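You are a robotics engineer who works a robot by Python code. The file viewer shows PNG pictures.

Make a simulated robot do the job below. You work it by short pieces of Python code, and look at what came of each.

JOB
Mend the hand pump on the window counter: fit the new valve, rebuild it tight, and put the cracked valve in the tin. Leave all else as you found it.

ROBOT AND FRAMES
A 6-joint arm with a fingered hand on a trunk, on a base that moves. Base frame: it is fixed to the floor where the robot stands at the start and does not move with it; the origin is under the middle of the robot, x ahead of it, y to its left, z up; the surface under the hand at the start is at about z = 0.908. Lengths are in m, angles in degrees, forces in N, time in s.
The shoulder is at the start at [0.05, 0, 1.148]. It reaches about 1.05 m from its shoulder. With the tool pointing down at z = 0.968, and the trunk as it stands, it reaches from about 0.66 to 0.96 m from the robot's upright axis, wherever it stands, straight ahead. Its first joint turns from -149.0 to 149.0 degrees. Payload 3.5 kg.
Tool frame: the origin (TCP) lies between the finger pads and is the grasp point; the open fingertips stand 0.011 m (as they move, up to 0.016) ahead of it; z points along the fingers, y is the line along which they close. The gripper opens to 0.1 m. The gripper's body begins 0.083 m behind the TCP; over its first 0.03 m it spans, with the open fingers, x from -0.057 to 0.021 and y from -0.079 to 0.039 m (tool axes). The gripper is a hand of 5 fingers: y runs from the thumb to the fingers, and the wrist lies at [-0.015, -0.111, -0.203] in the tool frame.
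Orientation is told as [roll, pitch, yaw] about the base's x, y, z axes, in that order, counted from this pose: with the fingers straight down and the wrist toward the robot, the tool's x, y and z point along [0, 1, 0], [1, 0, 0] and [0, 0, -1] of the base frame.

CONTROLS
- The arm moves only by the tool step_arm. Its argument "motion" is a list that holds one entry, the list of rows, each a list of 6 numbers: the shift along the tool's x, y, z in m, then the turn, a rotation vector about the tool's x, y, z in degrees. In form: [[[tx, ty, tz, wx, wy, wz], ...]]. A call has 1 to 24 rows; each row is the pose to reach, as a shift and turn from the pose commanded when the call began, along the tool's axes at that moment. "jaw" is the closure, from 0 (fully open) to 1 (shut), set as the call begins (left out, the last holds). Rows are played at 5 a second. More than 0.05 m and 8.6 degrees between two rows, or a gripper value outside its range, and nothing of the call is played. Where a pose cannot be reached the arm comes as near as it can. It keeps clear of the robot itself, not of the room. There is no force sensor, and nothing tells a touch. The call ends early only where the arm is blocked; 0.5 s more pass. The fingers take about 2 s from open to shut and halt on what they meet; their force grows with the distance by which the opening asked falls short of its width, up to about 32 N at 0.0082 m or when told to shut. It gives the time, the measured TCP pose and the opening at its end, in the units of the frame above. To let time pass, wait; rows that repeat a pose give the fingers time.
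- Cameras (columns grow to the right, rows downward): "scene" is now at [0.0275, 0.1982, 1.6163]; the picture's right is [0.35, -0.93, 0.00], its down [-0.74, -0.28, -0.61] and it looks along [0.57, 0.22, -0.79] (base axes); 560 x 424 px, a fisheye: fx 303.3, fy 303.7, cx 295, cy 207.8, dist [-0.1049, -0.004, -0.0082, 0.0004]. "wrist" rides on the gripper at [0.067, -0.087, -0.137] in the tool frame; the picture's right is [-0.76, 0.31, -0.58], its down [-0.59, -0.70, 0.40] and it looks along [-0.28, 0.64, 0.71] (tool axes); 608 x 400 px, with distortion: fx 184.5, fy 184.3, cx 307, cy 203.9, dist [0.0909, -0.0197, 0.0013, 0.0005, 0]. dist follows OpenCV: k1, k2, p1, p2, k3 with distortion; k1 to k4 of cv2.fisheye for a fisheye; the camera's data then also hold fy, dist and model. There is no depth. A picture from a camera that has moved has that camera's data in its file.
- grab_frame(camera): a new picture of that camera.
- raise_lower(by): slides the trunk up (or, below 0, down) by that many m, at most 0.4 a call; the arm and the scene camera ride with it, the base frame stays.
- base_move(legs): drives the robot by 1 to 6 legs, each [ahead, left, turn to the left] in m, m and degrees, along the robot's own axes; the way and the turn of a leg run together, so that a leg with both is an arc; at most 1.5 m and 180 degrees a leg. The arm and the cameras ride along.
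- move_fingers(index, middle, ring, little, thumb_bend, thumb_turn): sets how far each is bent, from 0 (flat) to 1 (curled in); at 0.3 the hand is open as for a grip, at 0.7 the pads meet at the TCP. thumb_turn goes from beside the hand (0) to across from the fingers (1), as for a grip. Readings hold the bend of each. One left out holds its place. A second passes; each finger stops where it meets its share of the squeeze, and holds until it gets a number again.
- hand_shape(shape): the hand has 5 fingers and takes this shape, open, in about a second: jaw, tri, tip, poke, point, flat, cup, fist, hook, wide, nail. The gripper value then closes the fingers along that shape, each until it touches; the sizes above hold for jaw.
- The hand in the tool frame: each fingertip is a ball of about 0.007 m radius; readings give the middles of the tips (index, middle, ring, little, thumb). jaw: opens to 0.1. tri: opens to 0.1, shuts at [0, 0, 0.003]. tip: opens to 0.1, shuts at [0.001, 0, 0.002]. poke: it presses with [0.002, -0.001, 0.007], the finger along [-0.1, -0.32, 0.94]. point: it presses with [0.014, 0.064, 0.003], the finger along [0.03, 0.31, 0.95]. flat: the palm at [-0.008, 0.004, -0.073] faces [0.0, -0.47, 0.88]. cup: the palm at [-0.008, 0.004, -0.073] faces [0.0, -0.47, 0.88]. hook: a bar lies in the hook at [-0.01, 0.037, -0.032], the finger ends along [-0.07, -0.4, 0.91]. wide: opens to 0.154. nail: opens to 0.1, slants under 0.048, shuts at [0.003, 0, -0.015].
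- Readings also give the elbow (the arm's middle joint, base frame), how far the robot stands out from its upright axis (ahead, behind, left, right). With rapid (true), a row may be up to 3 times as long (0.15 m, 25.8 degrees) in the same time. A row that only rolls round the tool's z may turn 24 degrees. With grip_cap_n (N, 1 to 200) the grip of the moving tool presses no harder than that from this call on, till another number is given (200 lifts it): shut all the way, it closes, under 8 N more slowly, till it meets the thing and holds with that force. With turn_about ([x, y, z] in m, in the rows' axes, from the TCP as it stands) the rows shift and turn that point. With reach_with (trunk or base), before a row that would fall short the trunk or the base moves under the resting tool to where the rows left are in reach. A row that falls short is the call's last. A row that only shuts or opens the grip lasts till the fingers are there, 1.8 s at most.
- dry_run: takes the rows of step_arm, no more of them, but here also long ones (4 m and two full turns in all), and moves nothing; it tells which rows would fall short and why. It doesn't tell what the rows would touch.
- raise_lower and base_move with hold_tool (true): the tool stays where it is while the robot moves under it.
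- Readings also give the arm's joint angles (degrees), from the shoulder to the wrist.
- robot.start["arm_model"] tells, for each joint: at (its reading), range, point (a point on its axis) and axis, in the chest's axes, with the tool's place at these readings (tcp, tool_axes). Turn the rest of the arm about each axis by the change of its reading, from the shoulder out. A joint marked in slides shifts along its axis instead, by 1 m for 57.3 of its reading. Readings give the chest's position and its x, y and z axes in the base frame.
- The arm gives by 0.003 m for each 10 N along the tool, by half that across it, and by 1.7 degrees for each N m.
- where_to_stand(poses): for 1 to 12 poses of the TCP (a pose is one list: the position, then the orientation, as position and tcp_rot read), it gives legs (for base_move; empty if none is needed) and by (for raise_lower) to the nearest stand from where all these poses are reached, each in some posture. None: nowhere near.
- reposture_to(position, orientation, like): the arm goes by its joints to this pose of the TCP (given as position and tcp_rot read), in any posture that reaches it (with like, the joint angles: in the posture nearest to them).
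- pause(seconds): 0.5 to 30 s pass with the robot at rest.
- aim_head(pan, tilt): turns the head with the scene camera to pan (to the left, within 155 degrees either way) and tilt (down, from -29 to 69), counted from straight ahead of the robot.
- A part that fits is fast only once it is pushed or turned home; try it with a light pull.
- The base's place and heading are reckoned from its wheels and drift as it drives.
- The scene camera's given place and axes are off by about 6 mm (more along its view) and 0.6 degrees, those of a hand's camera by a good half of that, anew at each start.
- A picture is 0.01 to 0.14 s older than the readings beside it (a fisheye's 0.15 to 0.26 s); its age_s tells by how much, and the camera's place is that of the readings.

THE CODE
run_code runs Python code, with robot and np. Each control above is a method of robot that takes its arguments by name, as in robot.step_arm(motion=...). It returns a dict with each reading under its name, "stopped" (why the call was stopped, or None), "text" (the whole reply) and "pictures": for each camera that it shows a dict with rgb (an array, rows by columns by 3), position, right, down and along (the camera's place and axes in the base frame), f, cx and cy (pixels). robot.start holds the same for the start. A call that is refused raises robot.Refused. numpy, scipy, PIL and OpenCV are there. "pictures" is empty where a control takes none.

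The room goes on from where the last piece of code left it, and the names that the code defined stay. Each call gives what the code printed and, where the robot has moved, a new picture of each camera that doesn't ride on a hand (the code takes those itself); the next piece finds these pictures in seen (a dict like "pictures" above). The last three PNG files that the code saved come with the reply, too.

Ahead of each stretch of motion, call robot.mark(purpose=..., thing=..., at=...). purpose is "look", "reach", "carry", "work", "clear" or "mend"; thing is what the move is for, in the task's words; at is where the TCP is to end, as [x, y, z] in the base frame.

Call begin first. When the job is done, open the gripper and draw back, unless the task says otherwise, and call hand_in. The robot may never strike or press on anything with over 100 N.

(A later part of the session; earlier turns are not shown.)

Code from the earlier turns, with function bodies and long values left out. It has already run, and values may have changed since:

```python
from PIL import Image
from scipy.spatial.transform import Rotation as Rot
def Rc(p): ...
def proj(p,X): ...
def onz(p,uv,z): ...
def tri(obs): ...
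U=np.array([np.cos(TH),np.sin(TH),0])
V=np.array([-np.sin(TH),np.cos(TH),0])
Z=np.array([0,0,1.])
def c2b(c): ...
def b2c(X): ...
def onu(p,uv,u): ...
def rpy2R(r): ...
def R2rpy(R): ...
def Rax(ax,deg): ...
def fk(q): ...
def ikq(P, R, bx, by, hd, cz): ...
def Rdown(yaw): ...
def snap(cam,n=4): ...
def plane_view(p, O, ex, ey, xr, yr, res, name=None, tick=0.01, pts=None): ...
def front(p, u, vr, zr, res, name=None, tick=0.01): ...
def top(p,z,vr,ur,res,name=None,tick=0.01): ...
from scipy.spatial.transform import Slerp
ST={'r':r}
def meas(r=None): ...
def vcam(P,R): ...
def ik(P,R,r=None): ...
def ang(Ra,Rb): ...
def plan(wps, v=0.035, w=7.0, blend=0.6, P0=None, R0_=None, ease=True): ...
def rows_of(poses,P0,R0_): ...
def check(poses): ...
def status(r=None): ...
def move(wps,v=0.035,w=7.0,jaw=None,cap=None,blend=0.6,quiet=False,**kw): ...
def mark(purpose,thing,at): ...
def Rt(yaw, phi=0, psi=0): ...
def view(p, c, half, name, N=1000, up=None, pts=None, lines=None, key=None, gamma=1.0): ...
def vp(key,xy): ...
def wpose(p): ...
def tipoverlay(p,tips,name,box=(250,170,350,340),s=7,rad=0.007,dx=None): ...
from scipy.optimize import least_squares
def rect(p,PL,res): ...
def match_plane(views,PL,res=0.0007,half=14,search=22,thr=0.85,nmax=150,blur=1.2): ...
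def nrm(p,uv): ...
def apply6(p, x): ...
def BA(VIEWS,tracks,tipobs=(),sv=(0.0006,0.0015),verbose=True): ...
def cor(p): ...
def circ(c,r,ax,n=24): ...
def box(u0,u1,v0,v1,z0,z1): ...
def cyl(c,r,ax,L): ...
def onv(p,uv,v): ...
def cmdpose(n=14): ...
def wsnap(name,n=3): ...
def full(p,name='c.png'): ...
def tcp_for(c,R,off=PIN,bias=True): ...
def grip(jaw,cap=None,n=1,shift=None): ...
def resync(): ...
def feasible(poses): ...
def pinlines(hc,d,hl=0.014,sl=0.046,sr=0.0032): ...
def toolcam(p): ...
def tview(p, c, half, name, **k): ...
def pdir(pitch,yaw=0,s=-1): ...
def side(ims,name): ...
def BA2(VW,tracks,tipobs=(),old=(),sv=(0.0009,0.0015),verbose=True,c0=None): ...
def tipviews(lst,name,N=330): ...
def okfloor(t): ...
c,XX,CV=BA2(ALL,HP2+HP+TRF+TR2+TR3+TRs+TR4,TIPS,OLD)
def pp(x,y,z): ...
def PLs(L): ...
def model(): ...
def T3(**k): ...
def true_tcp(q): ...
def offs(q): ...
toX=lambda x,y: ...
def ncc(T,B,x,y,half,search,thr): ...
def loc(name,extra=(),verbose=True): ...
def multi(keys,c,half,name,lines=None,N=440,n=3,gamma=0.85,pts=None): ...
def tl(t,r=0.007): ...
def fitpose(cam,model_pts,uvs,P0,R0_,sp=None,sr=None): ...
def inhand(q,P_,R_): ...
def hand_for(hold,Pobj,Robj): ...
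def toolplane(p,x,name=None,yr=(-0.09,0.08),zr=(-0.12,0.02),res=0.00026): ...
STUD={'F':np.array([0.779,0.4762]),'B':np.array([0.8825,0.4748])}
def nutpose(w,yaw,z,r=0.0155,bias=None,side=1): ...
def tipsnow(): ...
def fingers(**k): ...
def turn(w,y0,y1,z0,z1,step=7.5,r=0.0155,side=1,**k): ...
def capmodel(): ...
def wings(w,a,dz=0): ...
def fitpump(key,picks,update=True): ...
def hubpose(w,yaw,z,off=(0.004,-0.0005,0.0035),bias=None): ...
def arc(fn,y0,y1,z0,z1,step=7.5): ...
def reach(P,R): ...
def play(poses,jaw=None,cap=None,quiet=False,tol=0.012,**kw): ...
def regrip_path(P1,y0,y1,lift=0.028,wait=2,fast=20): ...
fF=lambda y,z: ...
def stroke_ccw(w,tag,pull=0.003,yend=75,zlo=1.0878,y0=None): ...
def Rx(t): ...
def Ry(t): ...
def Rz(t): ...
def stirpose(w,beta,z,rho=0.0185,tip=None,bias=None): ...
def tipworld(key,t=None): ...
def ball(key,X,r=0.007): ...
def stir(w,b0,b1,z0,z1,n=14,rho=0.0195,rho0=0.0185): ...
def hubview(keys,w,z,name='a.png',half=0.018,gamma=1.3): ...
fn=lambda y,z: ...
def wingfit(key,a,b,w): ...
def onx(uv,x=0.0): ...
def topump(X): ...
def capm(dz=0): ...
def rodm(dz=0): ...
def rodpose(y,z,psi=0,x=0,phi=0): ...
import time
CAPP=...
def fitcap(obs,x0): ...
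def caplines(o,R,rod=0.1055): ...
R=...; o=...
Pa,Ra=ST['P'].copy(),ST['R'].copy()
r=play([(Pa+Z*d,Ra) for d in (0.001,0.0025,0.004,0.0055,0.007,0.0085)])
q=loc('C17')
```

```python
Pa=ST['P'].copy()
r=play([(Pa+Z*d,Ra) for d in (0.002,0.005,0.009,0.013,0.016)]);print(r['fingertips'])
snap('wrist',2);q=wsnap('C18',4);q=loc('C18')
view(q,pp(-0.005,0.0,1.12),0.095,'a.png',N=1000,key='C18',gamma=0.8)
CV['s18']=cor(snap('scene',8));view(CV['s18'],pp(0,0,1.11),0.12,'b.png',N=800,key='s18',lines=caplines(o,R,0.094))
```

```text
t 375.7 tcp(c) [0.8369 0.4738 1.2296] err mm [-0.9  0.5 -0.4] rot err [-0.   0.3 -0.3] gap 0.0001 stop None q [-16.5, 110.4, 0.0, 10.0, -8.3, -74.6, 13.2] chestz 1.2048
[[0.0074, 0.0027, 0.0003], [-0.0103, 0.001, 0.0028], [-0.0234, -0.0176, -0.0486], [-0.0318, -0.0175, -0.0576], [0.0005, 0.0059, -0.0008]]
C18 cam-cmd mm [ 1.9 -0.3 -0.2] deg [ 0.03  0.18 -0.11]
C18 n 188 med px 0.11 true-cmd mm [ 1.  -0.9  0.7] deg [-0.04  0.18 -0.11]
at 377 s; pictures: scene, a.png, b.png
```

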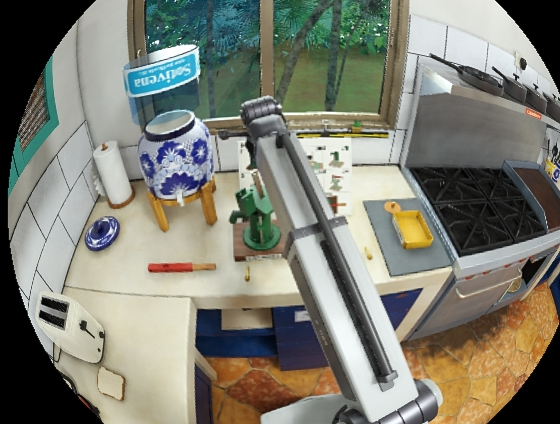

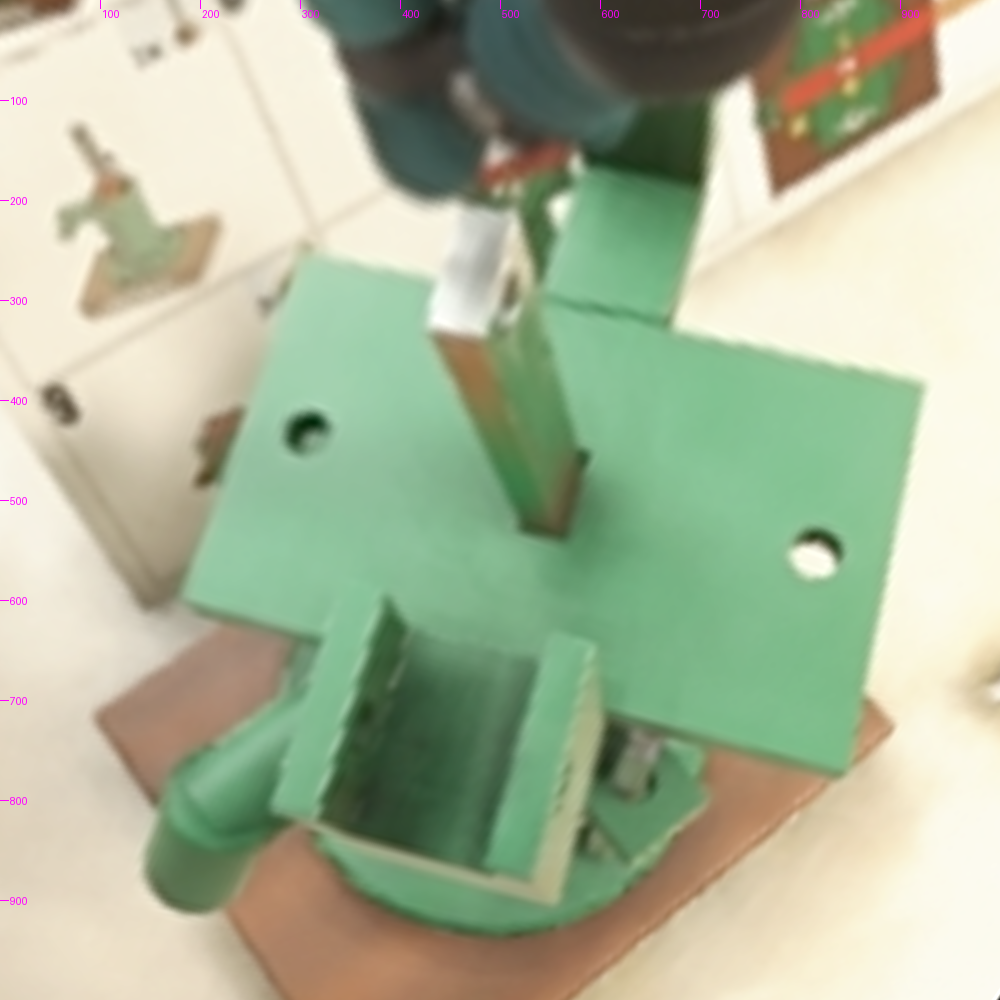

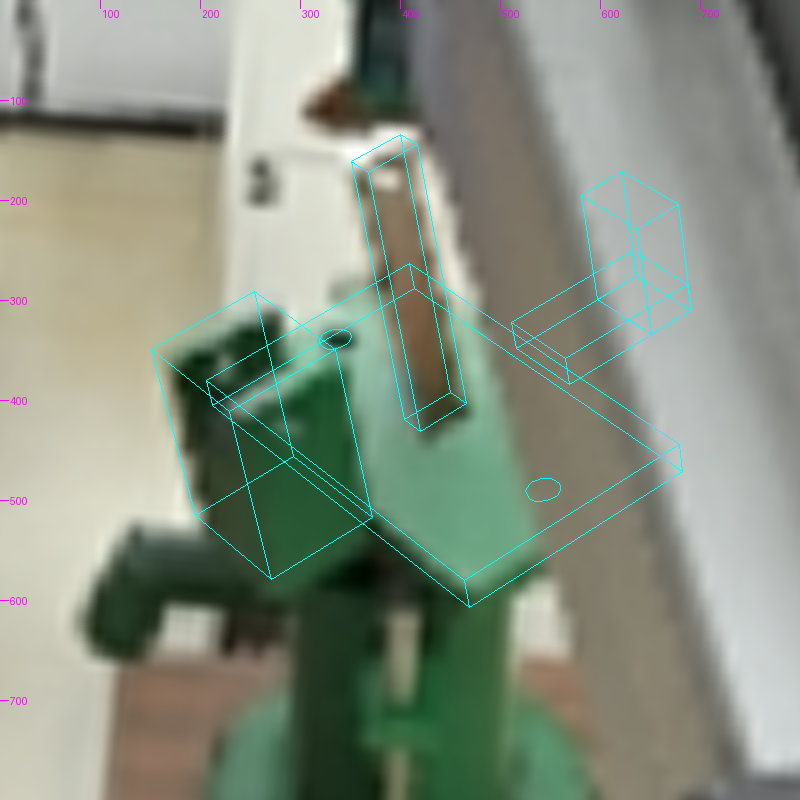

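```python
o,R=fitcap([('C18',n,xy) for n,xy in dict(BL=(183,597),BR=(305,253),FR=(925,386),FL=(847,767),hB=(308,432),hF=(816,554)).items()],[0.84,0.46,1.1,-10,0,40])
print('rodtop tri',T3(C18=(471,271),s18=(385,152)))
for z in (1.200,1.204,1.208):
    c4=np.array([b2c(onz(*vp('C18',xy),z)) for xy in [(458,208),(512,210),(487,337),(428,330)]]);print(z,topump(c4.mean(0)),np.linalg.norm(c4[0]-c4[3]),np.linalg.norm(c4[1]-c4[2]),np.degrees(np.arctan2(*(c4[3]+c4[2]-c4[0]-c4[1])[[0,1]]*[-1,1])))
print('base',topump(b2c(onz(*vp('C18',(551,497)),o[2]))))
for yaw,psi in ((39,-7),(2.4,0)):
  for th in (45,55,65):
    for X in (pp(-0.005,0.002,1.185),pp(0,0,1.225),pp(0,0,1.125),np.array([0.85,0.21,1.015])):
        Rr=Rt(yaw)@Ry(-th);P=c2b(X);print(yaw,th,X[1:],np.round(ik(P,Rr)),reach(P,Rr)[:45])
```

```text
o [0.8336 0.4606 1.1099] pump [-0.0069 -0.0126  1.1099] rpy [-3.5  2.9 38.3] res [-0.0, -0.1, 0.2, 0.2, -0.1, -0.4, -0.4, 0.4, 0.1, 0.3, 0.3, -0.3]
rodtop tri (array([0.8366, 0.4772, 1.2028]), np.float64(0.4))
1.2 [-0.0015  0.0023  1.2   ] 0.01993615664256556 0.020597488695356506 43.65204505258361
1.204 [-0.0035  0.0037  1.204 ] 0.01946253821600674 0.020108159163999915 43.6520450525843
1.208 [-0.0055  0.0052  1.208 ] 0.01898891978944782 0.01961882963264341 43.65204505258377
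base [-0.0075 -0.0109  1.1099]
39 45 [0.4752 1.185 ] [-23. 103.   0.   6. -27. -54. -26.] ok
39 45 [0.4735 1.225 ] [-23. 107.   0.   7. -26. -57. -28.] ok
39 45 [0.4735 1.125 ] [-23.  97.   0.   6. -29. -49. -23.] ok
39 45 [0.21  1.015] [  4.  86.   0.   4.   1. -31. -60.] ok
39 55 [0.4752 1.185 ] [-26. 101.   0.   5. -40. -50. -22.] ok
39 55 [0.4735 1.225 ] [-25. 105.   0.   6. -37. -53. -26.] ok
39 55 [0.4735 1.125 ] [-25.  95.   0.   5. -43. -45. -17.] ok
39 55 [0.21  1.015] [  2.  83.   0.   3. -14. -21. -52.] ok
39 65 [0.4752 1.185 ] [-28.  98.   0.   5. -53. -47. -17.] ok
39 65 [0.4735 1.225 ] [-27. 102.   0.   5. -50. -49. -22.] ok
39 65 [0.4735 1.125 ] [-27.  92.   0.   5. -58. -43. -10.] ok
39 65 [0.21  1.015] [  1.  80.   0.   2. -44. -14. -28.] ok
2.4 45 [0.4752 1.185 ] [-29. 102.   0.  11. -52. -80.  10.] ok
2.4 45 [0.4735 1.225 ] [-29. 105.   0.  12. -51. -82.   7.] ok
2.4 45 [0.4735 1.125 ] [-29.  96.   0.  11. -52. -77.  13.] ok
2.4 45 [0.21  1.015] [ -5.  87.   0.   7. -48. -52.   5.] ok
2.4 55 [0.4752 1.185 ] [-31.  99.   0.  11. -60. -81.   8.] ok
2.4 55 [0.4735 1.225 ] [-31. 102.   0.  12. -60. -83.   5.] ok
2.4 55 [0.4735 1.125 ] [-31.  94.   0.  11. -61. -79.  12.] ok
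2.4 55 [0.21  1.015] [ -8.  84.   0.   7. -60. -54.   9.] ok
2.4 65 [0.4752 1.185 ] [-33.  97.   0.  12. -69. -83.   6.] ok
2.4 65 [0.4735 1.225 ] [-32. 100.   0.  12. -69. -84.   3.] ok
2.4 65 [0.4735 1.125 ] [-32.  92.   0.  12. -70. -81.  10.] ok
2.4 65 [0.21  1.015] [-10.  81.   0.   7. -72. -56.  13.] ok
at 377 s; pictures: scene
```

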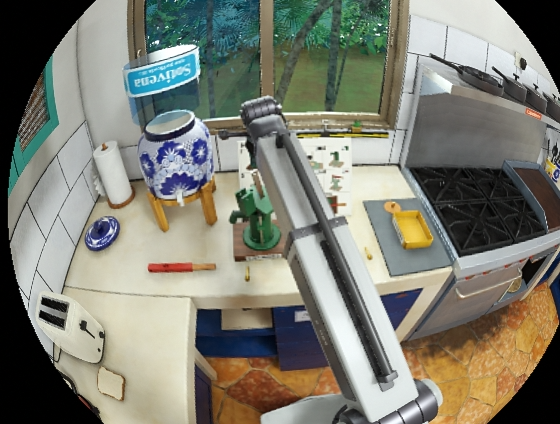

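```python
def frame(ez,yaw):
    ez=np.array(ez,float);ez/=np.linalg.norm(ez);a=np.radians(yaw);ex=np.array([np.cos(a),np.sin(a),0]);ex-=ez*(ex@ez);ex/=np.linalg.norm(ex);return np.c_[ex,np.cross(ez,ex),ez]
C2B=np.c_[U,V,Z]
THR=55
def rodgrip(G,F,bias,off=(0.0,-0.0003,0.0028)):
    R=C2B@np.c_[F[:,1],F[:,0],-F[:,2]]@Ry(-THR);return c2b(G)-R@np.array(off)-bias,R
top_=pp(-0.0032,0.0035,1.2033);Fr=frame(top_-pp(-0.0075,-0.0109,1.110),41)
G=top_-Fr[:,2]*0.021
BR=c2b((0.001,-0.001,0.0005))
Pg,Rg=rodgrip(G,Fr,BR)
mark('mend','piston rod, grip anew with two fingers along it',Pg)
Rm=Slerp([0,1],Rot.from_matrix([ST['R'],Rg]))(0.55).as_matrix()
ps=plan([(ST['P']+c2b(Fr[:,1])*0.03+Z*0.002,Rm),(Pg-Rg[:,2]*0.052,Rg),(Pg-Rg[:,2]*0.028,Rg,0.01)],w=7)
print(check(ps));r=play(ps,jaw=0.70,cap=200)
snap('wrist',1);q=wsnap('C19');q=loc('C19');T_=tipsnow()
def rodl(top_,F,L=0.094): return [[top_+F@np.array(x) for x in l] for l in box(-0.004,0.004,-0.009,0.009,-L,0)]
view(q,G-[0,0,0.04],0.10,'a.png',N=1000,key='C19',gamma=0.8,lines=caplines(o,R,0)+rodl(top_,Fr)+[ball('C19',tipworld('C19',t)) for t in T_[[0,1,4]]])
for t in T_[[0,1,4]]: print((tipworld('C19',t)+b2c(Rg[:,2])*0.028-top_)@Fr)
```

```text
rows 14; pan -31..-17 lift 102..110 slide 5.8..9.8 r4 -44..-10 pitch -74..-56 r6 -28..11
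t 380.3 tcp(c) [0.8201 0.4963 1.1979] err mm [ 0.8 -0.2  0.7] rot err [ 0.2  0.1 -0.1] gap 0.0316 stop None q [-29.6, 101.8, 0.0, 5.9, -43.5, -55.9, -27.3] chestz 1.2048
C19 cam-cmd mm [ 1.6  0.6 -0.7] deg [ 0.15  0.24 -0.06]
C19 n 131 med px 0.11 true-cmd mm [ 1.8 -0.2  0.7] deg [ 0.05  0.1  -0.02]
[ 0.0234  0.0047 -0.0282]
[ 0.0242 -0.0067 -0.014 ]
[-0.0212 -0.0007 -0.0204]
at 380 s; pictures: scene, a.png
```

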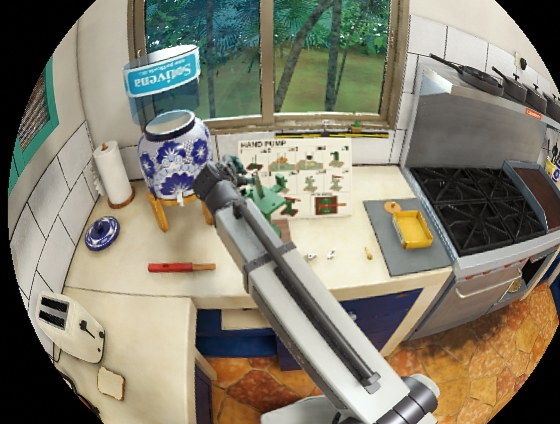

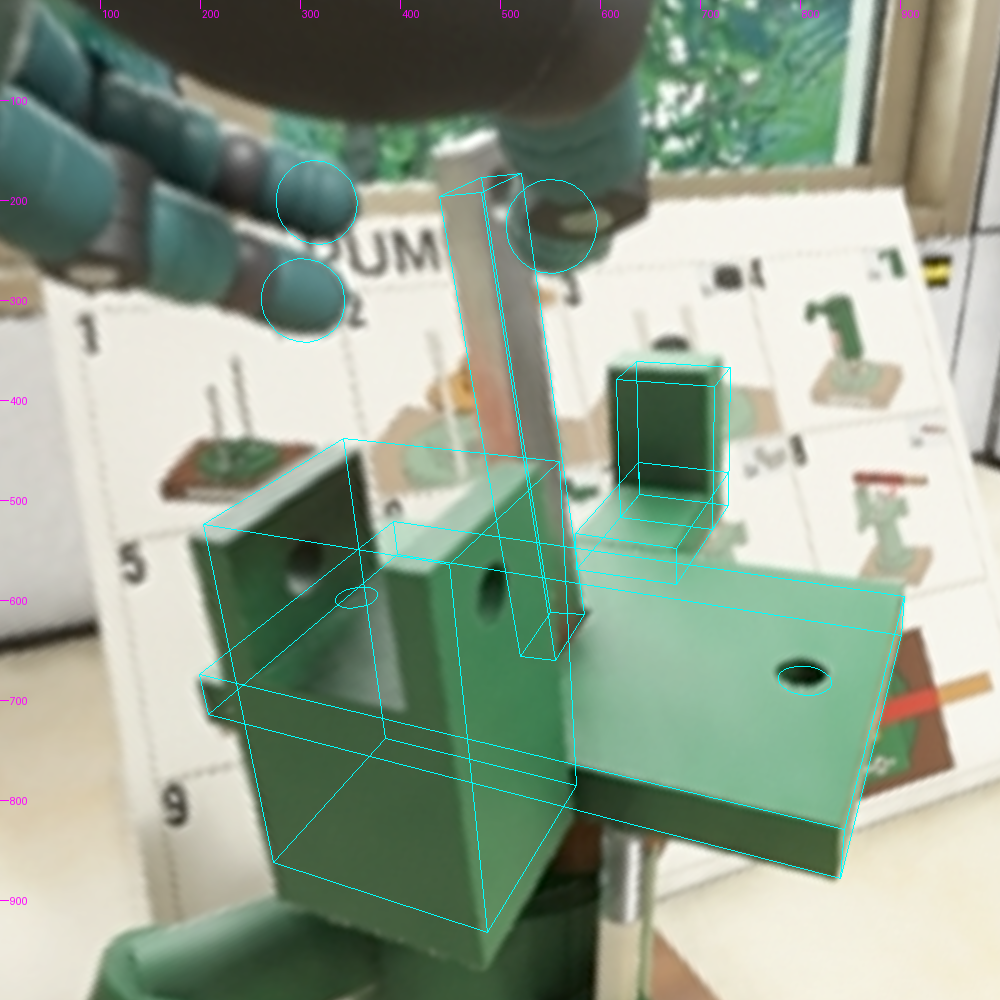

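```python
view(CV['C19'],top_,0.025,'a.png',N=600,key='C19t',gamma=1.0)
view(CV['C19'],pp(-0.02,0,1.085),0.05,'b.png',N=800,key='C19p',gamma=0.6,lines=[circ(pp(0,0,1.068),0.036,(0,0,1))]+[[np.r_[STUD['F'],z] for z in (1.05,1.0965)]])
print(T3(C18=(471,271),C19=(469,144)))
```

```text
(array([0.8332, 0.4801, 1.2105]), np.float64(0.7))
at 380 s; pictures: a.png, b.png
```

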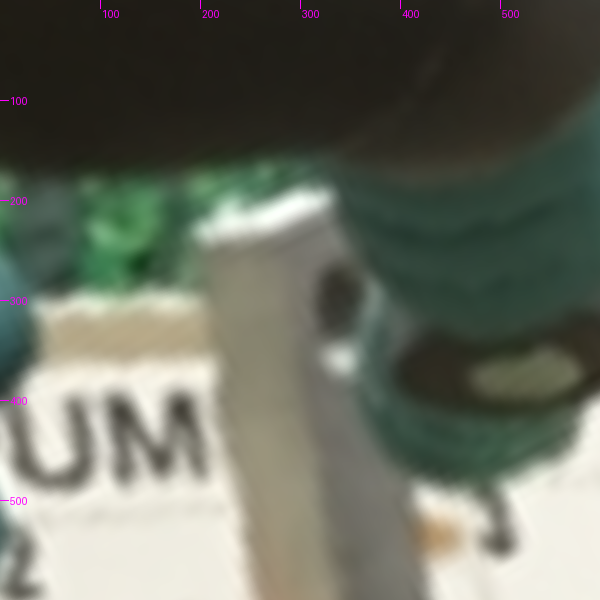

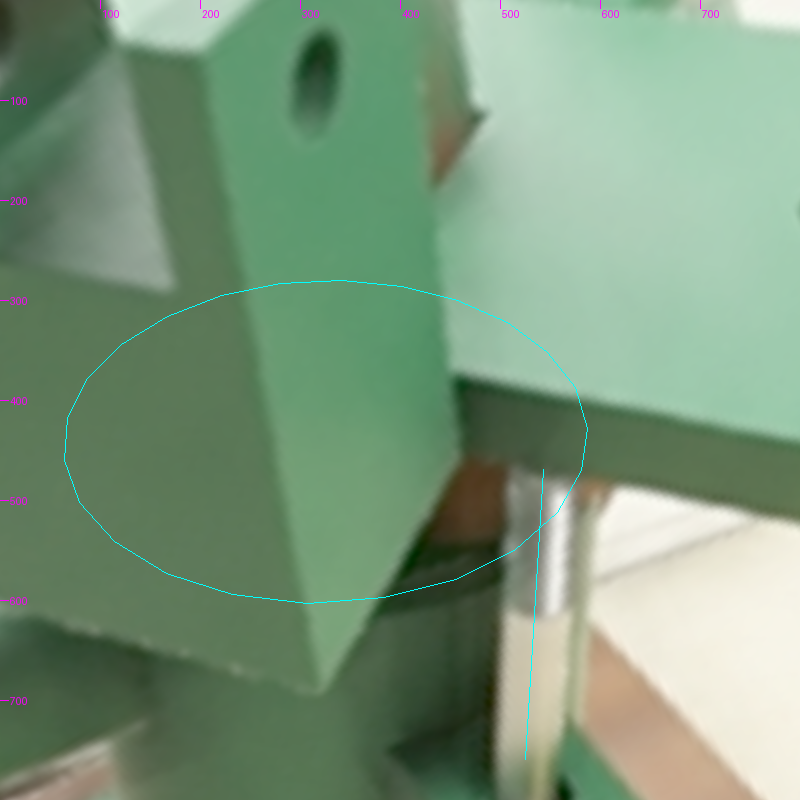

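```python
top_=np.array([0.8332,0.4801,1.2105]);Fr=frame(top_-pp(-0.0075,-0.0109,1.110),41)
G=top_-Fr[:,2]*0.0215
BR=c2b((0.0017,-0.0004,0.0006))
Pg,Rg=rodgrip(G,Fr,BR,off=(0.0,0.0002,0.0032))
r=move([(Pg-Rg[:,2]*0.014,Rg,0.008),(Pg,Rg,0.007)],jaw=0.78)
snap('wrist',1);q=wsnap('C20');q=loc('C20');T_=tipsnow()
view(q,G,0.04,'a.png',N=800,key='C20',gamma=0.8,lines=rodl(top_,Fr,0.1)+[ball('C20',tipworld('C20',t)) for t in T_[[0,1,4]]])
for t in T_[[0,1,4]]: print((tipworld('C20',t)-top_)@Fr)
```

```text
t 381.8 tcp(c) [0.828  0.4782 1.1895] err mm [-1.6 -0.7 -0.7] rot err [-0.2  0.1 -0.2] gap 0.024 stop None q [-28.1, 100.3, 0.0, 5.6, -45.9, -52.6, -26.7] chestz 1.2048
C20 cam-cmd mm [1.  2.  0.6] deg [-0.13  0.11 -0.12]
C20 n 103 med px 0.12 true-cmd mm [ 1.1 -0.5  0.4] deg [-0.28  0.13 -0.17]
[ 0.0173  0.0035 -0.0292]
[ 0.0177 -0.0054 -0.015 ]
[-0.0191  0.0003 -0.0215]
at 382 s; pictures: scene, a.png
```

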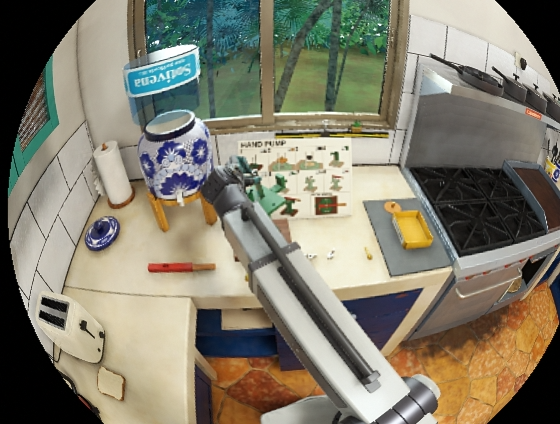

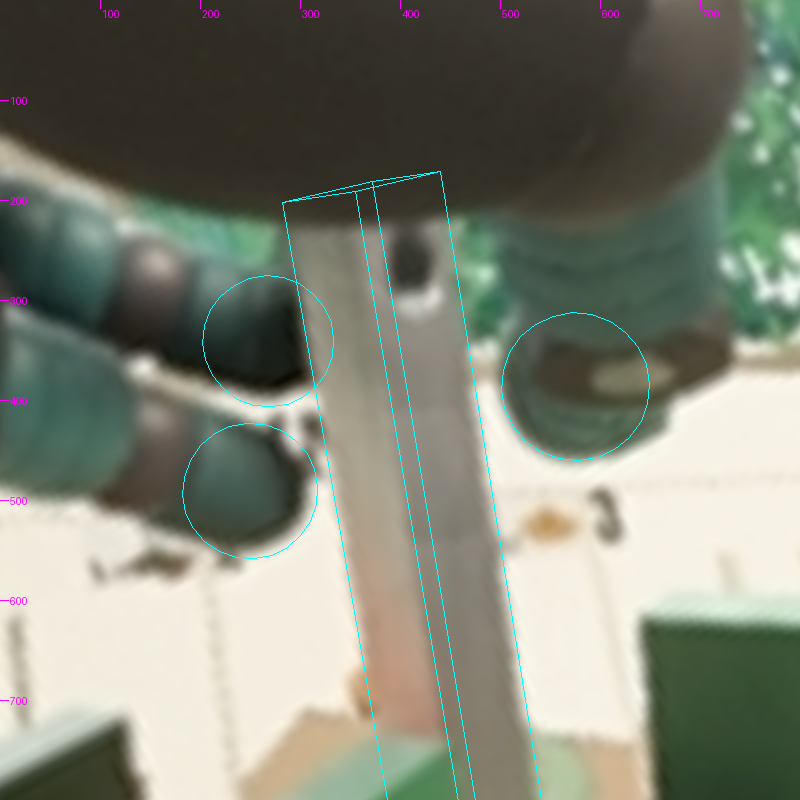

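```python
grip(1.0,200)
wsnap('C21');loc('C21')
Pa,Ra=ST['P'].copy(),ST['R'].copy()
mark('carry','piston with the cap on it, off the barrel',Pa+Z*0.03)
r=play([(Pa+Z*d,Ra) for d in (0.0015,0.004,0.007,0.010,0.012)]);print(r['fingertips'],r['bend'])
snap('wrist',2);wsnap('C22');loc('C22')
ims=[view(CV[k],G-[0,0,0.06-d],0.11,None,N=660,key=k,gamma=0.8,lines=rodl(top_+[0,0,d],Fr,0.1)) for k,d in (('C21',0),('C22',0.008))];side(ims,'a.png')
```

```text
t 383.1 tcp(c) [0.828  0.4782 1.1896] err mm [-1.6 -0.7 -0.6] rot err [-0.2  0.1 -0.2] gap 0.0102 stop None q [-28.1, 100.3, 0.0, 5.6, -45.9, -52.7, -26.7] chestz 1.2048
tips [[0.0077, 0.0112, 0.0024], [-0.009, 0.0074, 0.0034], [-0.0228, -0.0168, -0.0413], [-0.0326, -0.0162, -0.0492], [-0.0001, -0.0137, 0.0026]] bend [0.68, 0.7, 0.94, 0.96, 0.66, 1.0]
C21 cam-cmd mm [1.  2.  0.8] deg [-0.13  0.11 -0.11]
C21 n 120 med px 0.12 true-cmd mm [ 0.8 -0.4  0.5] deg [-0.29  0.1  -0.15]
t 384.6 tcp(c) [0.8299 0.4776 1.2019] err mm [ 0.3 -1.3 -0.3] rot err [-0.2  0.1 -0.2] gap 0.0 stop None q [-28.0, 101.5, 0.0, 5.7, -45.2, -53.4, -27.9] chestz 1.2052
[[0.006, 0.012, 0.003], [-0.0097, -0.0072, -0.0029], [-0.0237, -0.018, -0.0452], [-0.0322, -0.0171, -0.054], [0.0016, 0.0009, 0.0004]] [0.66, 0.76, 0.96, 0.99, 0.75, 1.0]
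C22 cam-cmd mm [-0.6  0.9  0.3] deg [-0.32  0.14 -0.1 ]
C22 n 166 med px 0.11 true-cmd mm [ 0.2 -1.   1.1] deg [-0.35  0.02 -0.14]
at 385 s; pictures: scene, a.png
```

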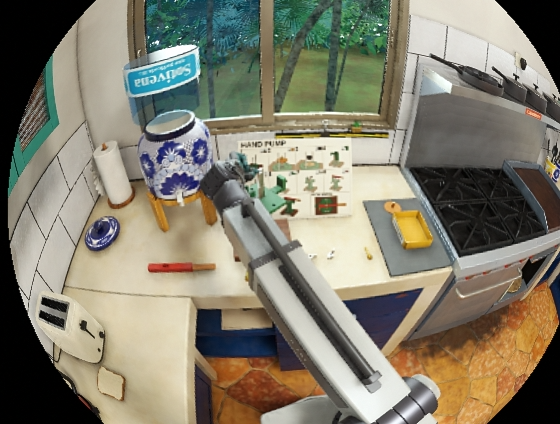

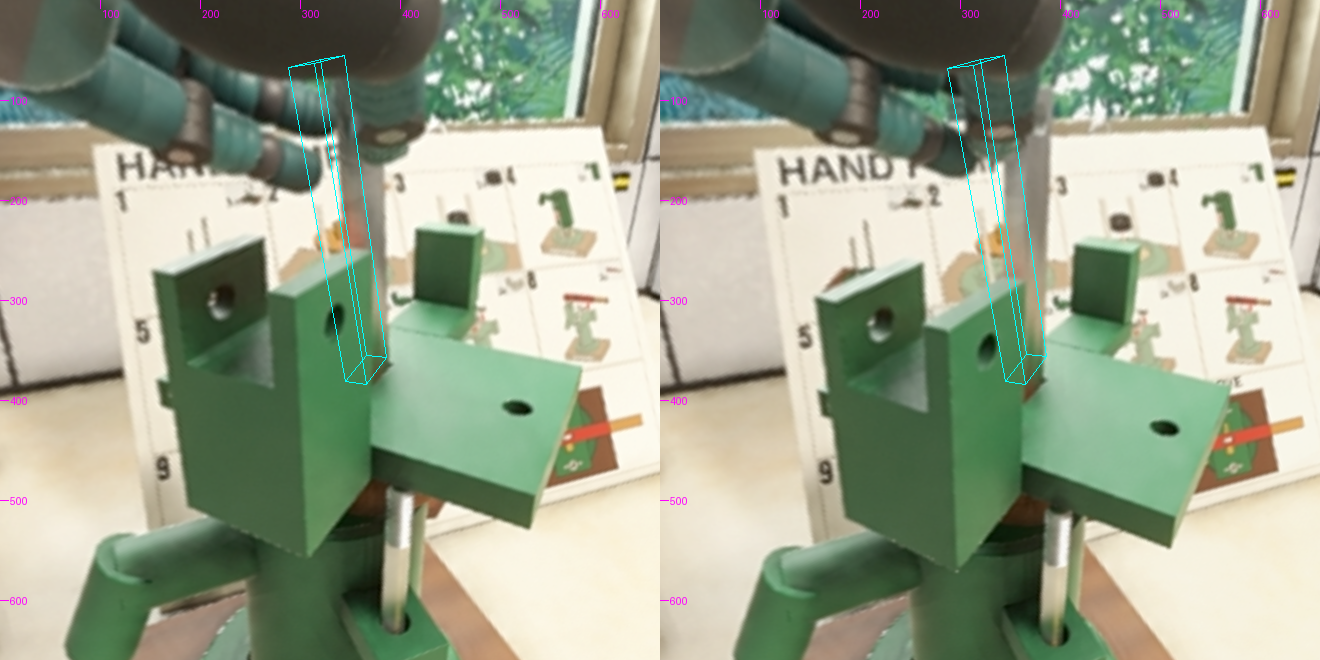

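```python
wsnap('C22',5);loc('C22')
view(CV['C22'],pp(-0.005,-0.005,1.135),0.095,'a.png',N=1100,key='C22',gamma=0.75)
CV['s22']=cor(snap('scene',8));view(CV['s22'],pp(0,-0.01,1.13),0.12,'b.png',N=800,key='s22')
```

```text
C22 cam-cmd mm [-0.6  0.9  0.3] deg [-0.32  0.14 -0.1 ]
C22 n 166 med px 0.11 true-cmd mm [ 0.2 -1.   1. ] deg [-0.35  0.02 -0.14]
at 385 s; pictures: a.png, b.png
```

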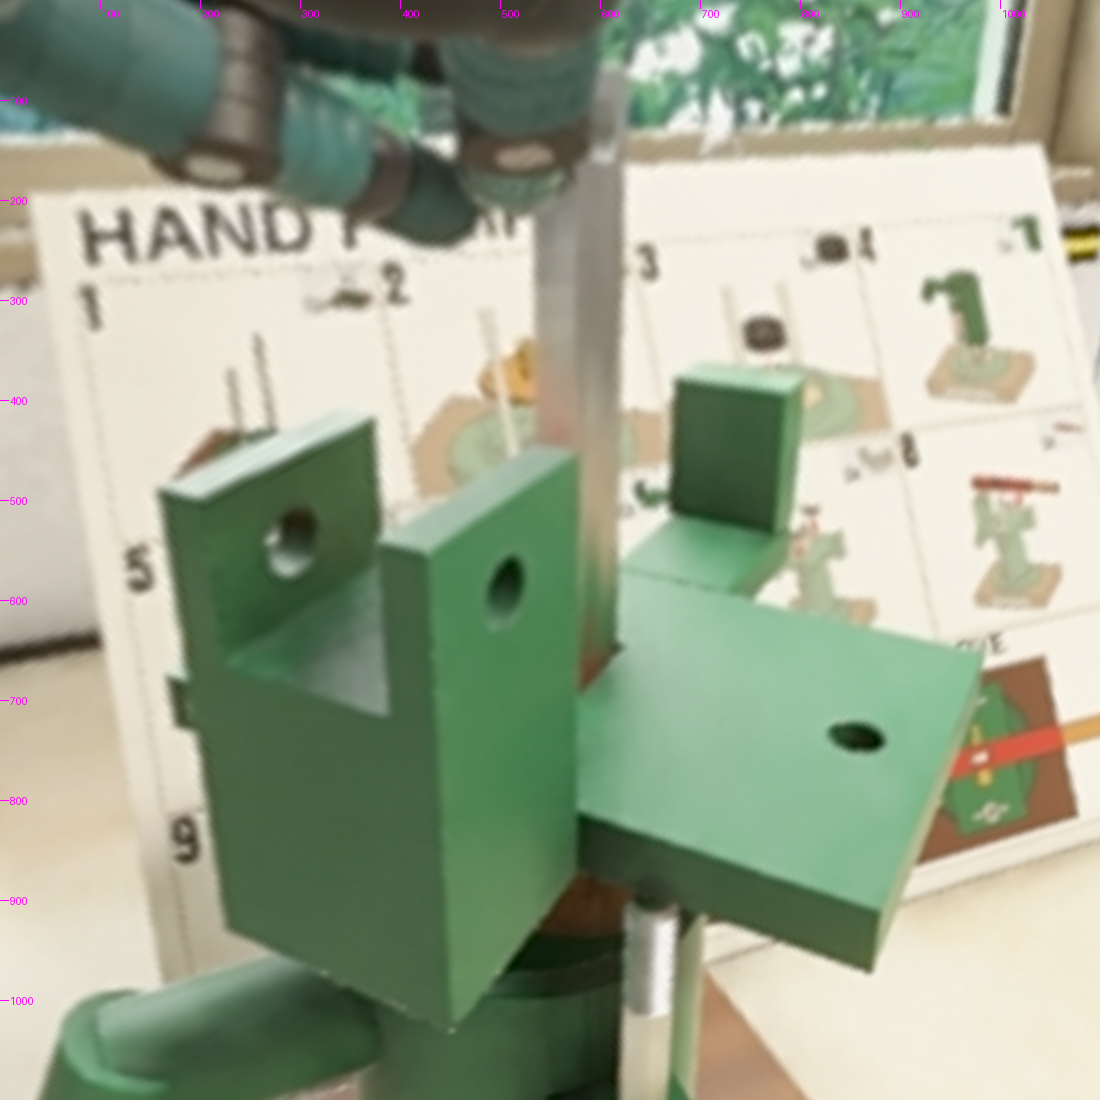

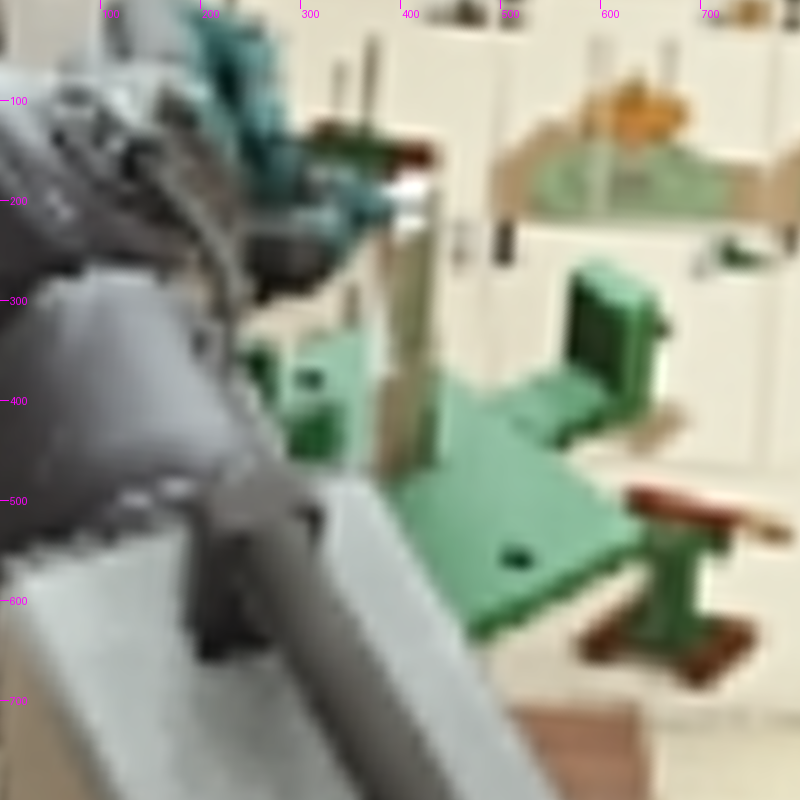

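```python
view(CV['C18'],pp(-0.005,0.0,1.12),0.095,None,N=1000,key='C18')
view(CV['C19'],pp(-0.0032,0.0035,1.2033)-frame(pp(-0.0032,0.0035,1.2033)-pp(-0.0075,-0.0109,1.110),41)[:,2]*0.021-[0,0,0.04],0.10,None,N=1000,key='C19')
ob={'C18':dict(BL=(183,597),BR=(305,253),FR=(925,386),FL=(847,767),hB=(308,432),hF=(816,554),kBo=(273,805),kFo=(533,879),kFi=(598,643)),
    'C19':dict(FR=(903,596),FL=(841,828),FLb=(839,878),hF=(802,671),kFo=(430,573),kBo=(190,538),kFob=(485,967),BL=(202,682),pFi=(710,368),pBi=(607,366)),
    'C22':dict(FR=(984,652),FL=(878,907),FLb=(872,971),hF=(857,737),kFo=(429,553),kBo=(161,491),kFob=(452,1028),kBob=(226,926),kFi=(578,452),BL=(168,678),pFi=(782,388),pBi=(676,380))}
def capp(m):
    kx,ky0,ky1,kt,px,py,pt,th=m
    d=dict(CAPP);d.update(FLb=(-0.0655,0.0395,-th),kFo=(-kx,ky1,kt),kBo=(kx,ky1,kt),kFi=(-kx,ky0,kt),kFob=(-kx,ky1,-th),kBob=(kx,ky1,-th),pFi=(-px,py,pt),pBi=(px,py,pt));return d
def f(x):
    d=capp(x[12:]);e=[]
    for k,pts in ob.items():
        xx=x[6:12] if k=='C22' else x[:6];Rr=Rot.from_rotvec(np.radians(xx[3:])).as_matrix()
        for n,xy in pts.items(): e.append(proj(vp(k,xy)[0],c2b(xx[:3]+Rr@np.array(d[n])))-vp(k,xy)[1])
    return np.concatenate(e)
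s=least_squares(f,[0.8336,0.46,1.11,-3,3,38]*2+[0.02,0.04,0.075,0.0565,0.013,-0.072,0.034,0.01],x_scale=([.001]*3+[.5]*3)*2+[.001]*8,loss='soft_l1',f_scale=0.5)
print(s.x[12:],np.abs(s.fun).max(),np.std(s.fun));CAPP=capp(s.x[12:])
o=s.x[6:9];R=Rot.from_rotvec(np.radians(s.x[9:12])).as_matrix();print(topump(o),Rot.from_matrix(R).as_euler('xyz',degrees=True),R[:,2])
print('hole',T3(C22=(606,140),s22=(411,213)),'top',T3(C22=(592,72),s22=(408,188)))
```

```text
[ 0.0197  0.0405  0.0759  0.0578  0.013  -0.0714  0.0364  0.0107] 1.4095083385440716 0.4413023908004287
[-0.0017 -0.0132  1.1082] [ 0.2816  0.4421 38.1976] [0.0091 0.0009 1.    ]
hole (array([0.8343, 0.4599, 1.2021]), np.float64(0.4)) top (array([0.8347, 0.4614, 1.2111]), np.float64(0.4))
at 385 s; pictures: none, as the robot has not moved
```

```python
def caplines(o,R,rod=0.103):
    L=box(-0.0655,0.0655,-0.0395,0.0395,-0.0105,0)+box(-0.0197,0.0197,0.0405,0.0759,-0.0105,0.0578)+box(-0.013,0.013,-0.088,-0.0714,-0.006,0.0364)+[circ((s_*0.0517,0,0),0.005,(0,0,1)) for s_ in (1,-1)]
    if rod: L+=box(-0.004,0.004,-0.009,0.009,0,rod)
    return [[o+R@np.array(x) for x in l] for l in L]
a=view(CV['C22'],o+[0,0,0.05],0.07,None,N=800,key='C22r',gamma=0.75,lines=caplines(o,R))
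b=view(CV['s22'],o+[0,0,0.05],0.08,None,N=500,key='s22r',lines=caplines(o,R));side([a,b],'a.png')
```

```text
at 385 s; pictures: a.png
```

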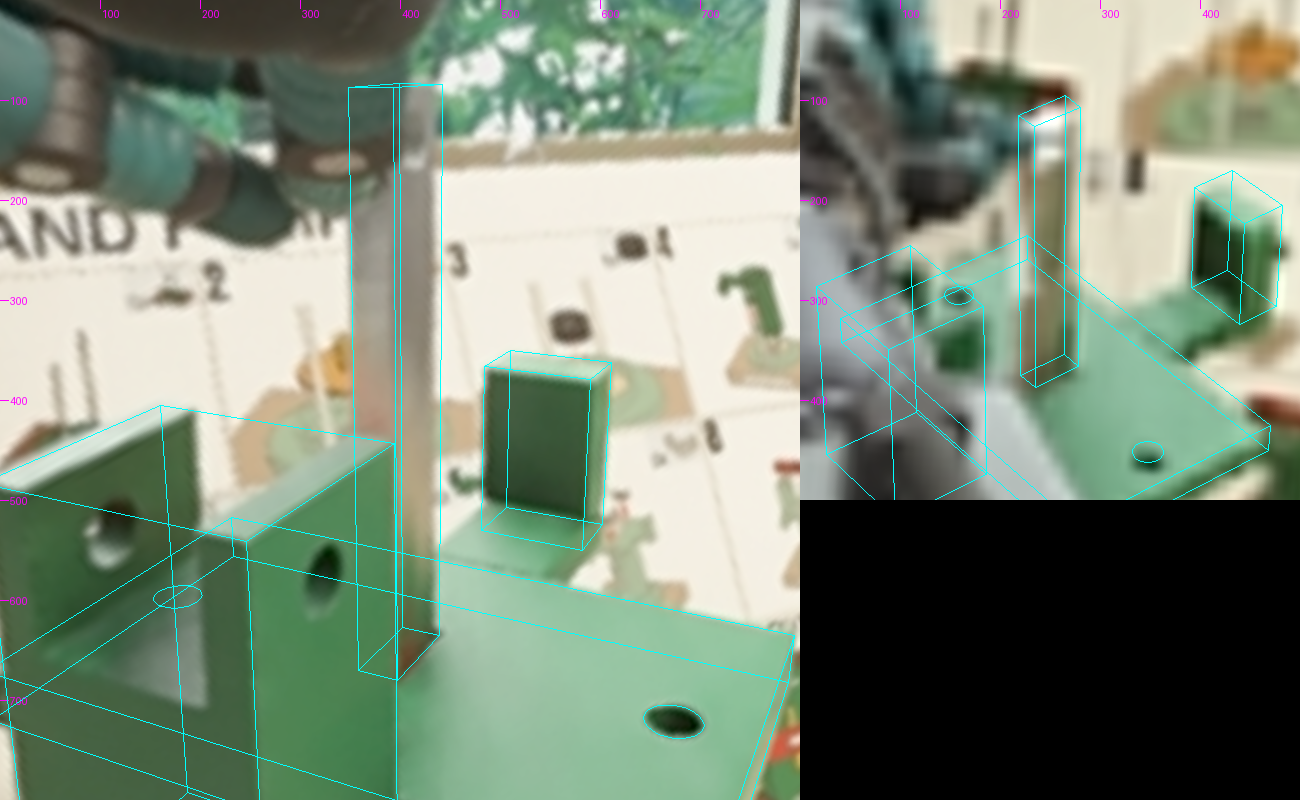

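```python
top_=o+R@np.array([0.0004,0.0004,0.1027]);Fr=frame(R[:,2],39.5)
G=top_-Fr[:,2]*0.0225
BR=c2b((0.0008,-0.0006,0.0006))
Pg,Rg=rodgrip(G,Fr,BR,off=(0.0,0.0,0.0022))
mark('mend','piston rod, grip anew with two fingers along it',Pg)
Pa,Ra=ST['P'].copy(),ST['R'].copy()
Pb=Pa-Ra[:,2]*0.012
play([(Pa-Ra[:,2]*0.006,Ra),(Pb,Ra)],quiet=True)
r=play([(Pb,Ra)]*3+plan([(Pg-Rg[:,2]*0.028,Rg,0.004),(Pg,Rg,0.007)],P0=Pb,w=3),jaw=0.74)
snap('wrist',1);q=wsnap('C23');q=loc('C23');T_=tipsnow()
view(q,G,0.04,'a.png',N=800,key='C23',gamma=0.8,lines=rodl(top_,Fr,0.1)+[ball('C23',tipworld('C23',t),0.006) for t in T_[[0,1,4]]])
for t in T_[[0,1,4]]: print((tipworld('C23',t)-top_)@Fr)
```

```text
t 388.9 tcp(c) [0.8375 0.4622 1.1894] err mm [-0.2 -0.6  0.3] rot err [-0.  -0.1 -0. ] gap 0.0273 stop None q [-24.4, 101.5, 0.0, 5.3, -37.4, -49.7, -25.1] chestz 1.2051
C23 cam-cmd mm [-1.3 -0.5  1.1] deg [-0.13  0.02  0.07]
C23 n 132 med px 0.13 true-cmd mm [ 0.9 -0.8  1. ] deg [-0.17 -0.06  0.16]
[ 0.0204  0.003  -0.0298]
[ 0.0203 -0.0077 -0.0157]
[-0.0218 -0.002  -0.023 ]
at 389 s; pictures: scene, a.png
```

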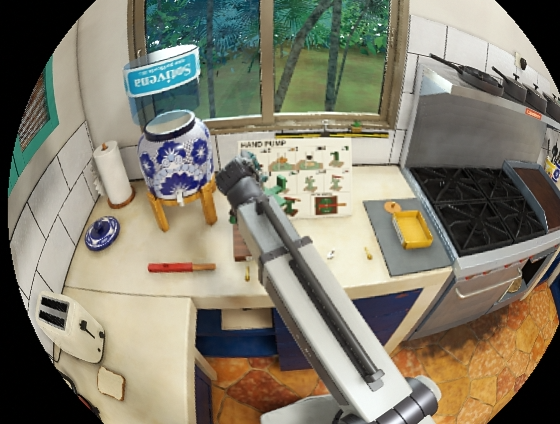

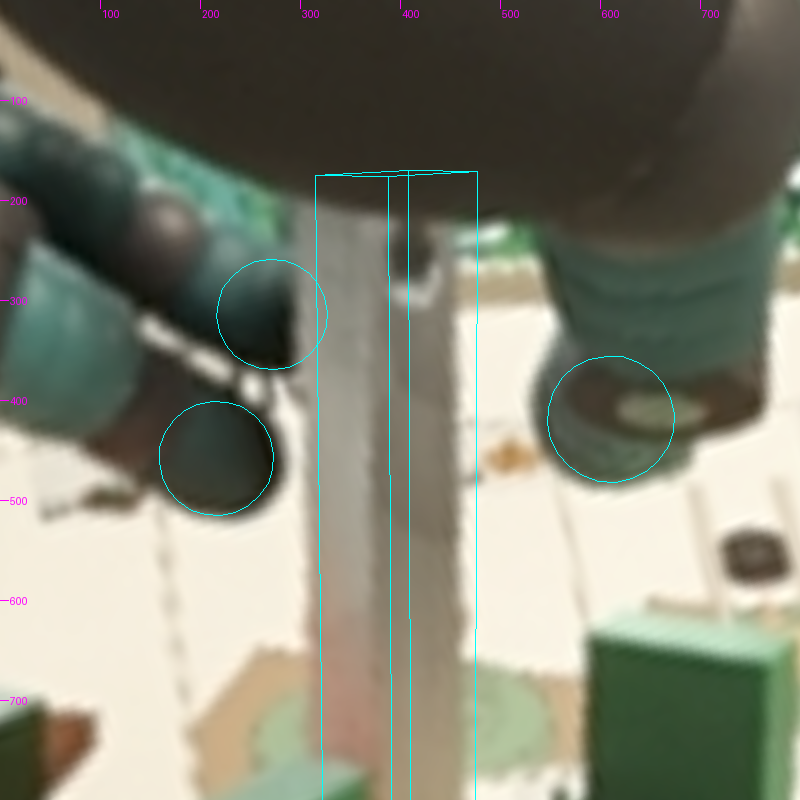

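```python
wsnap('C23',5);loc('C23')
CV['s23']=cor(snap('scene',8))
a=view(CV['C23'],o+[0,0,0.035],0.09,None,N=950,key='C23r',gamma=0.75,lines=caplines(o,R))
b=view(CV['s23'],o+[0,0,0.05],0.08,None,N=420,key='s23r',lines=caplines(o,R));c_=view(CV['s22'],o+[0,0,0.05],0.08,None,N=420,key='s22r',lines=caplines(o,R))
im=Image.new('RGB',(1370,950));im.paste(a,(0,0));im.paste(b,(950,0));im.paste(c_,(950,430));im.save('a.png')
```

```text
C23 cam-cmd mm [-1.3 -0.5  1.1] deg [-0.13  0.02  0.07]
C23 n 132 med px 0.13 true-cmd mm [ 0.9 -0.8  1. ] deg [-0.17 -0.06  0.16]
at 389 s; pictures: a.png
```

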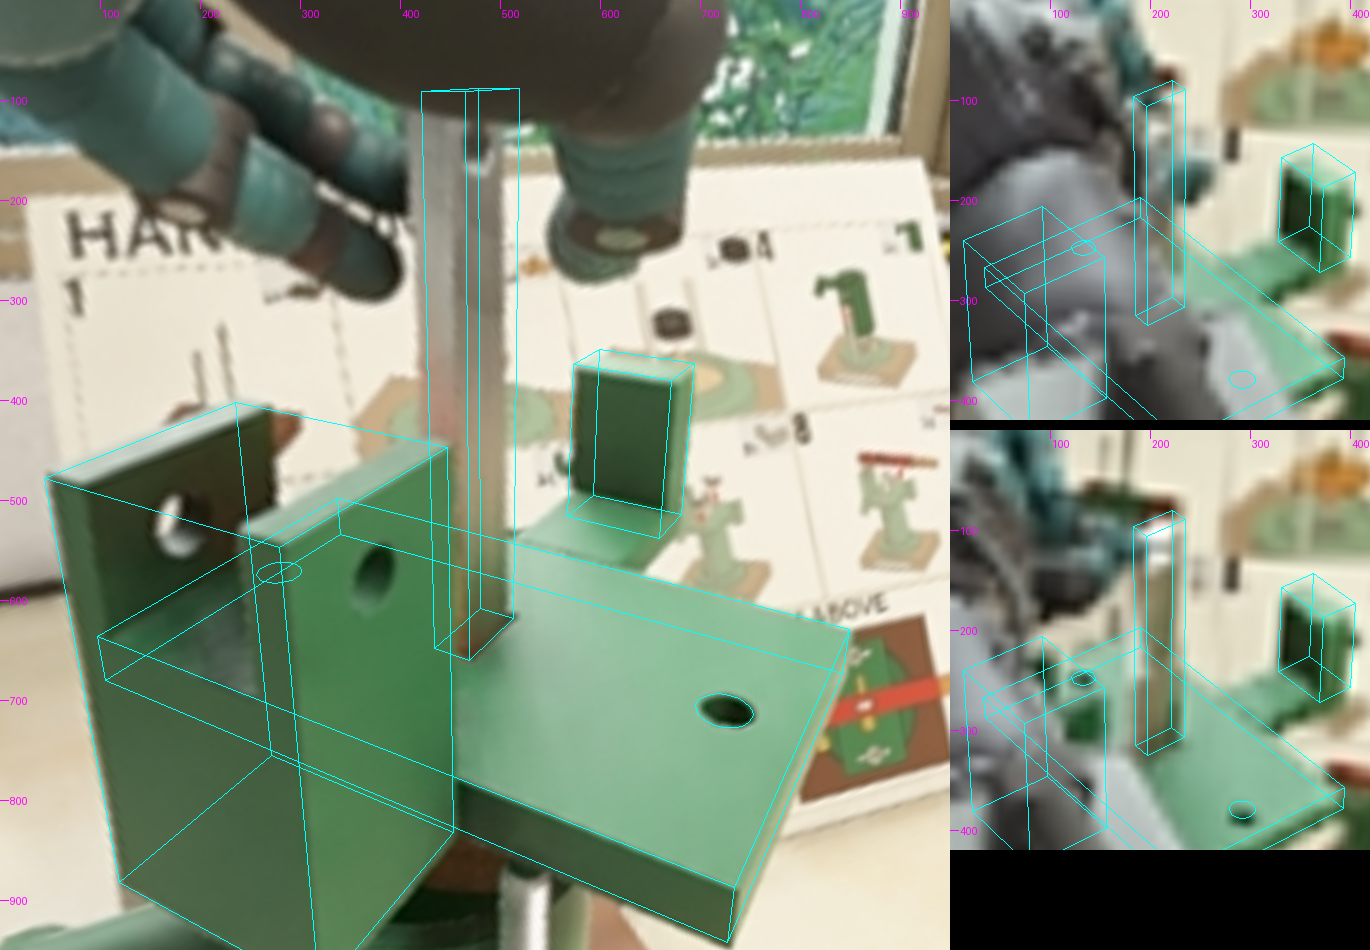

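```python
top_=top_+Fr@np.array([0.001,0.0014,0])
Pg=ST['P']+c2b(Fr@np.array([0.0022,0.0030,0]))
r=play([(ST['P']+(Pg-ST['P'])*0.5,Rg),(Pg,Rg),(Pg,Rg)],jaw=0.85)
snap('wrist',1);q=wsnap('C24');q=loc('C24');T_=tipsnow()
view(q,G,0.04,'a.png',N=800,key='C24',gamma=0.8,lines=rodl(top_,Fr,0.1)+[ball('C24',tipworld('C24',t),0.0065) for t in T_[[0,1,4]]])
for t in T_[[0,1,4]]: print((tipworld('C24',t)-top_)@Fr)
```

```text
t 390.0 tcp(c) [0.8382 0.465  1.1898] err mm [ 0.7 -1.5  0.7] rot err [-0.1 -0.  -0. ] gap 0.016 stop None q [-24.7, 101.4, 0.0, 5.4, -37.7, -49.9, -24.7] chestz 1.2051
C24 cam-cmd mm [ 1.5 -0.3  1. ] deg [-0.21  0.03  0.06]
C24 n 139 med px 0.1 true-cmd mm [ 1.7 -1.3  0.7] deg [-0.22 -0.03  0.05]
[ 0.0139  0.004  -0.0291]
[ 0.0132 -0.0059 -0.015 ]
[-0.0114  0.0007 -0.0222]
at 390 s; pictures: scene, a.png
```

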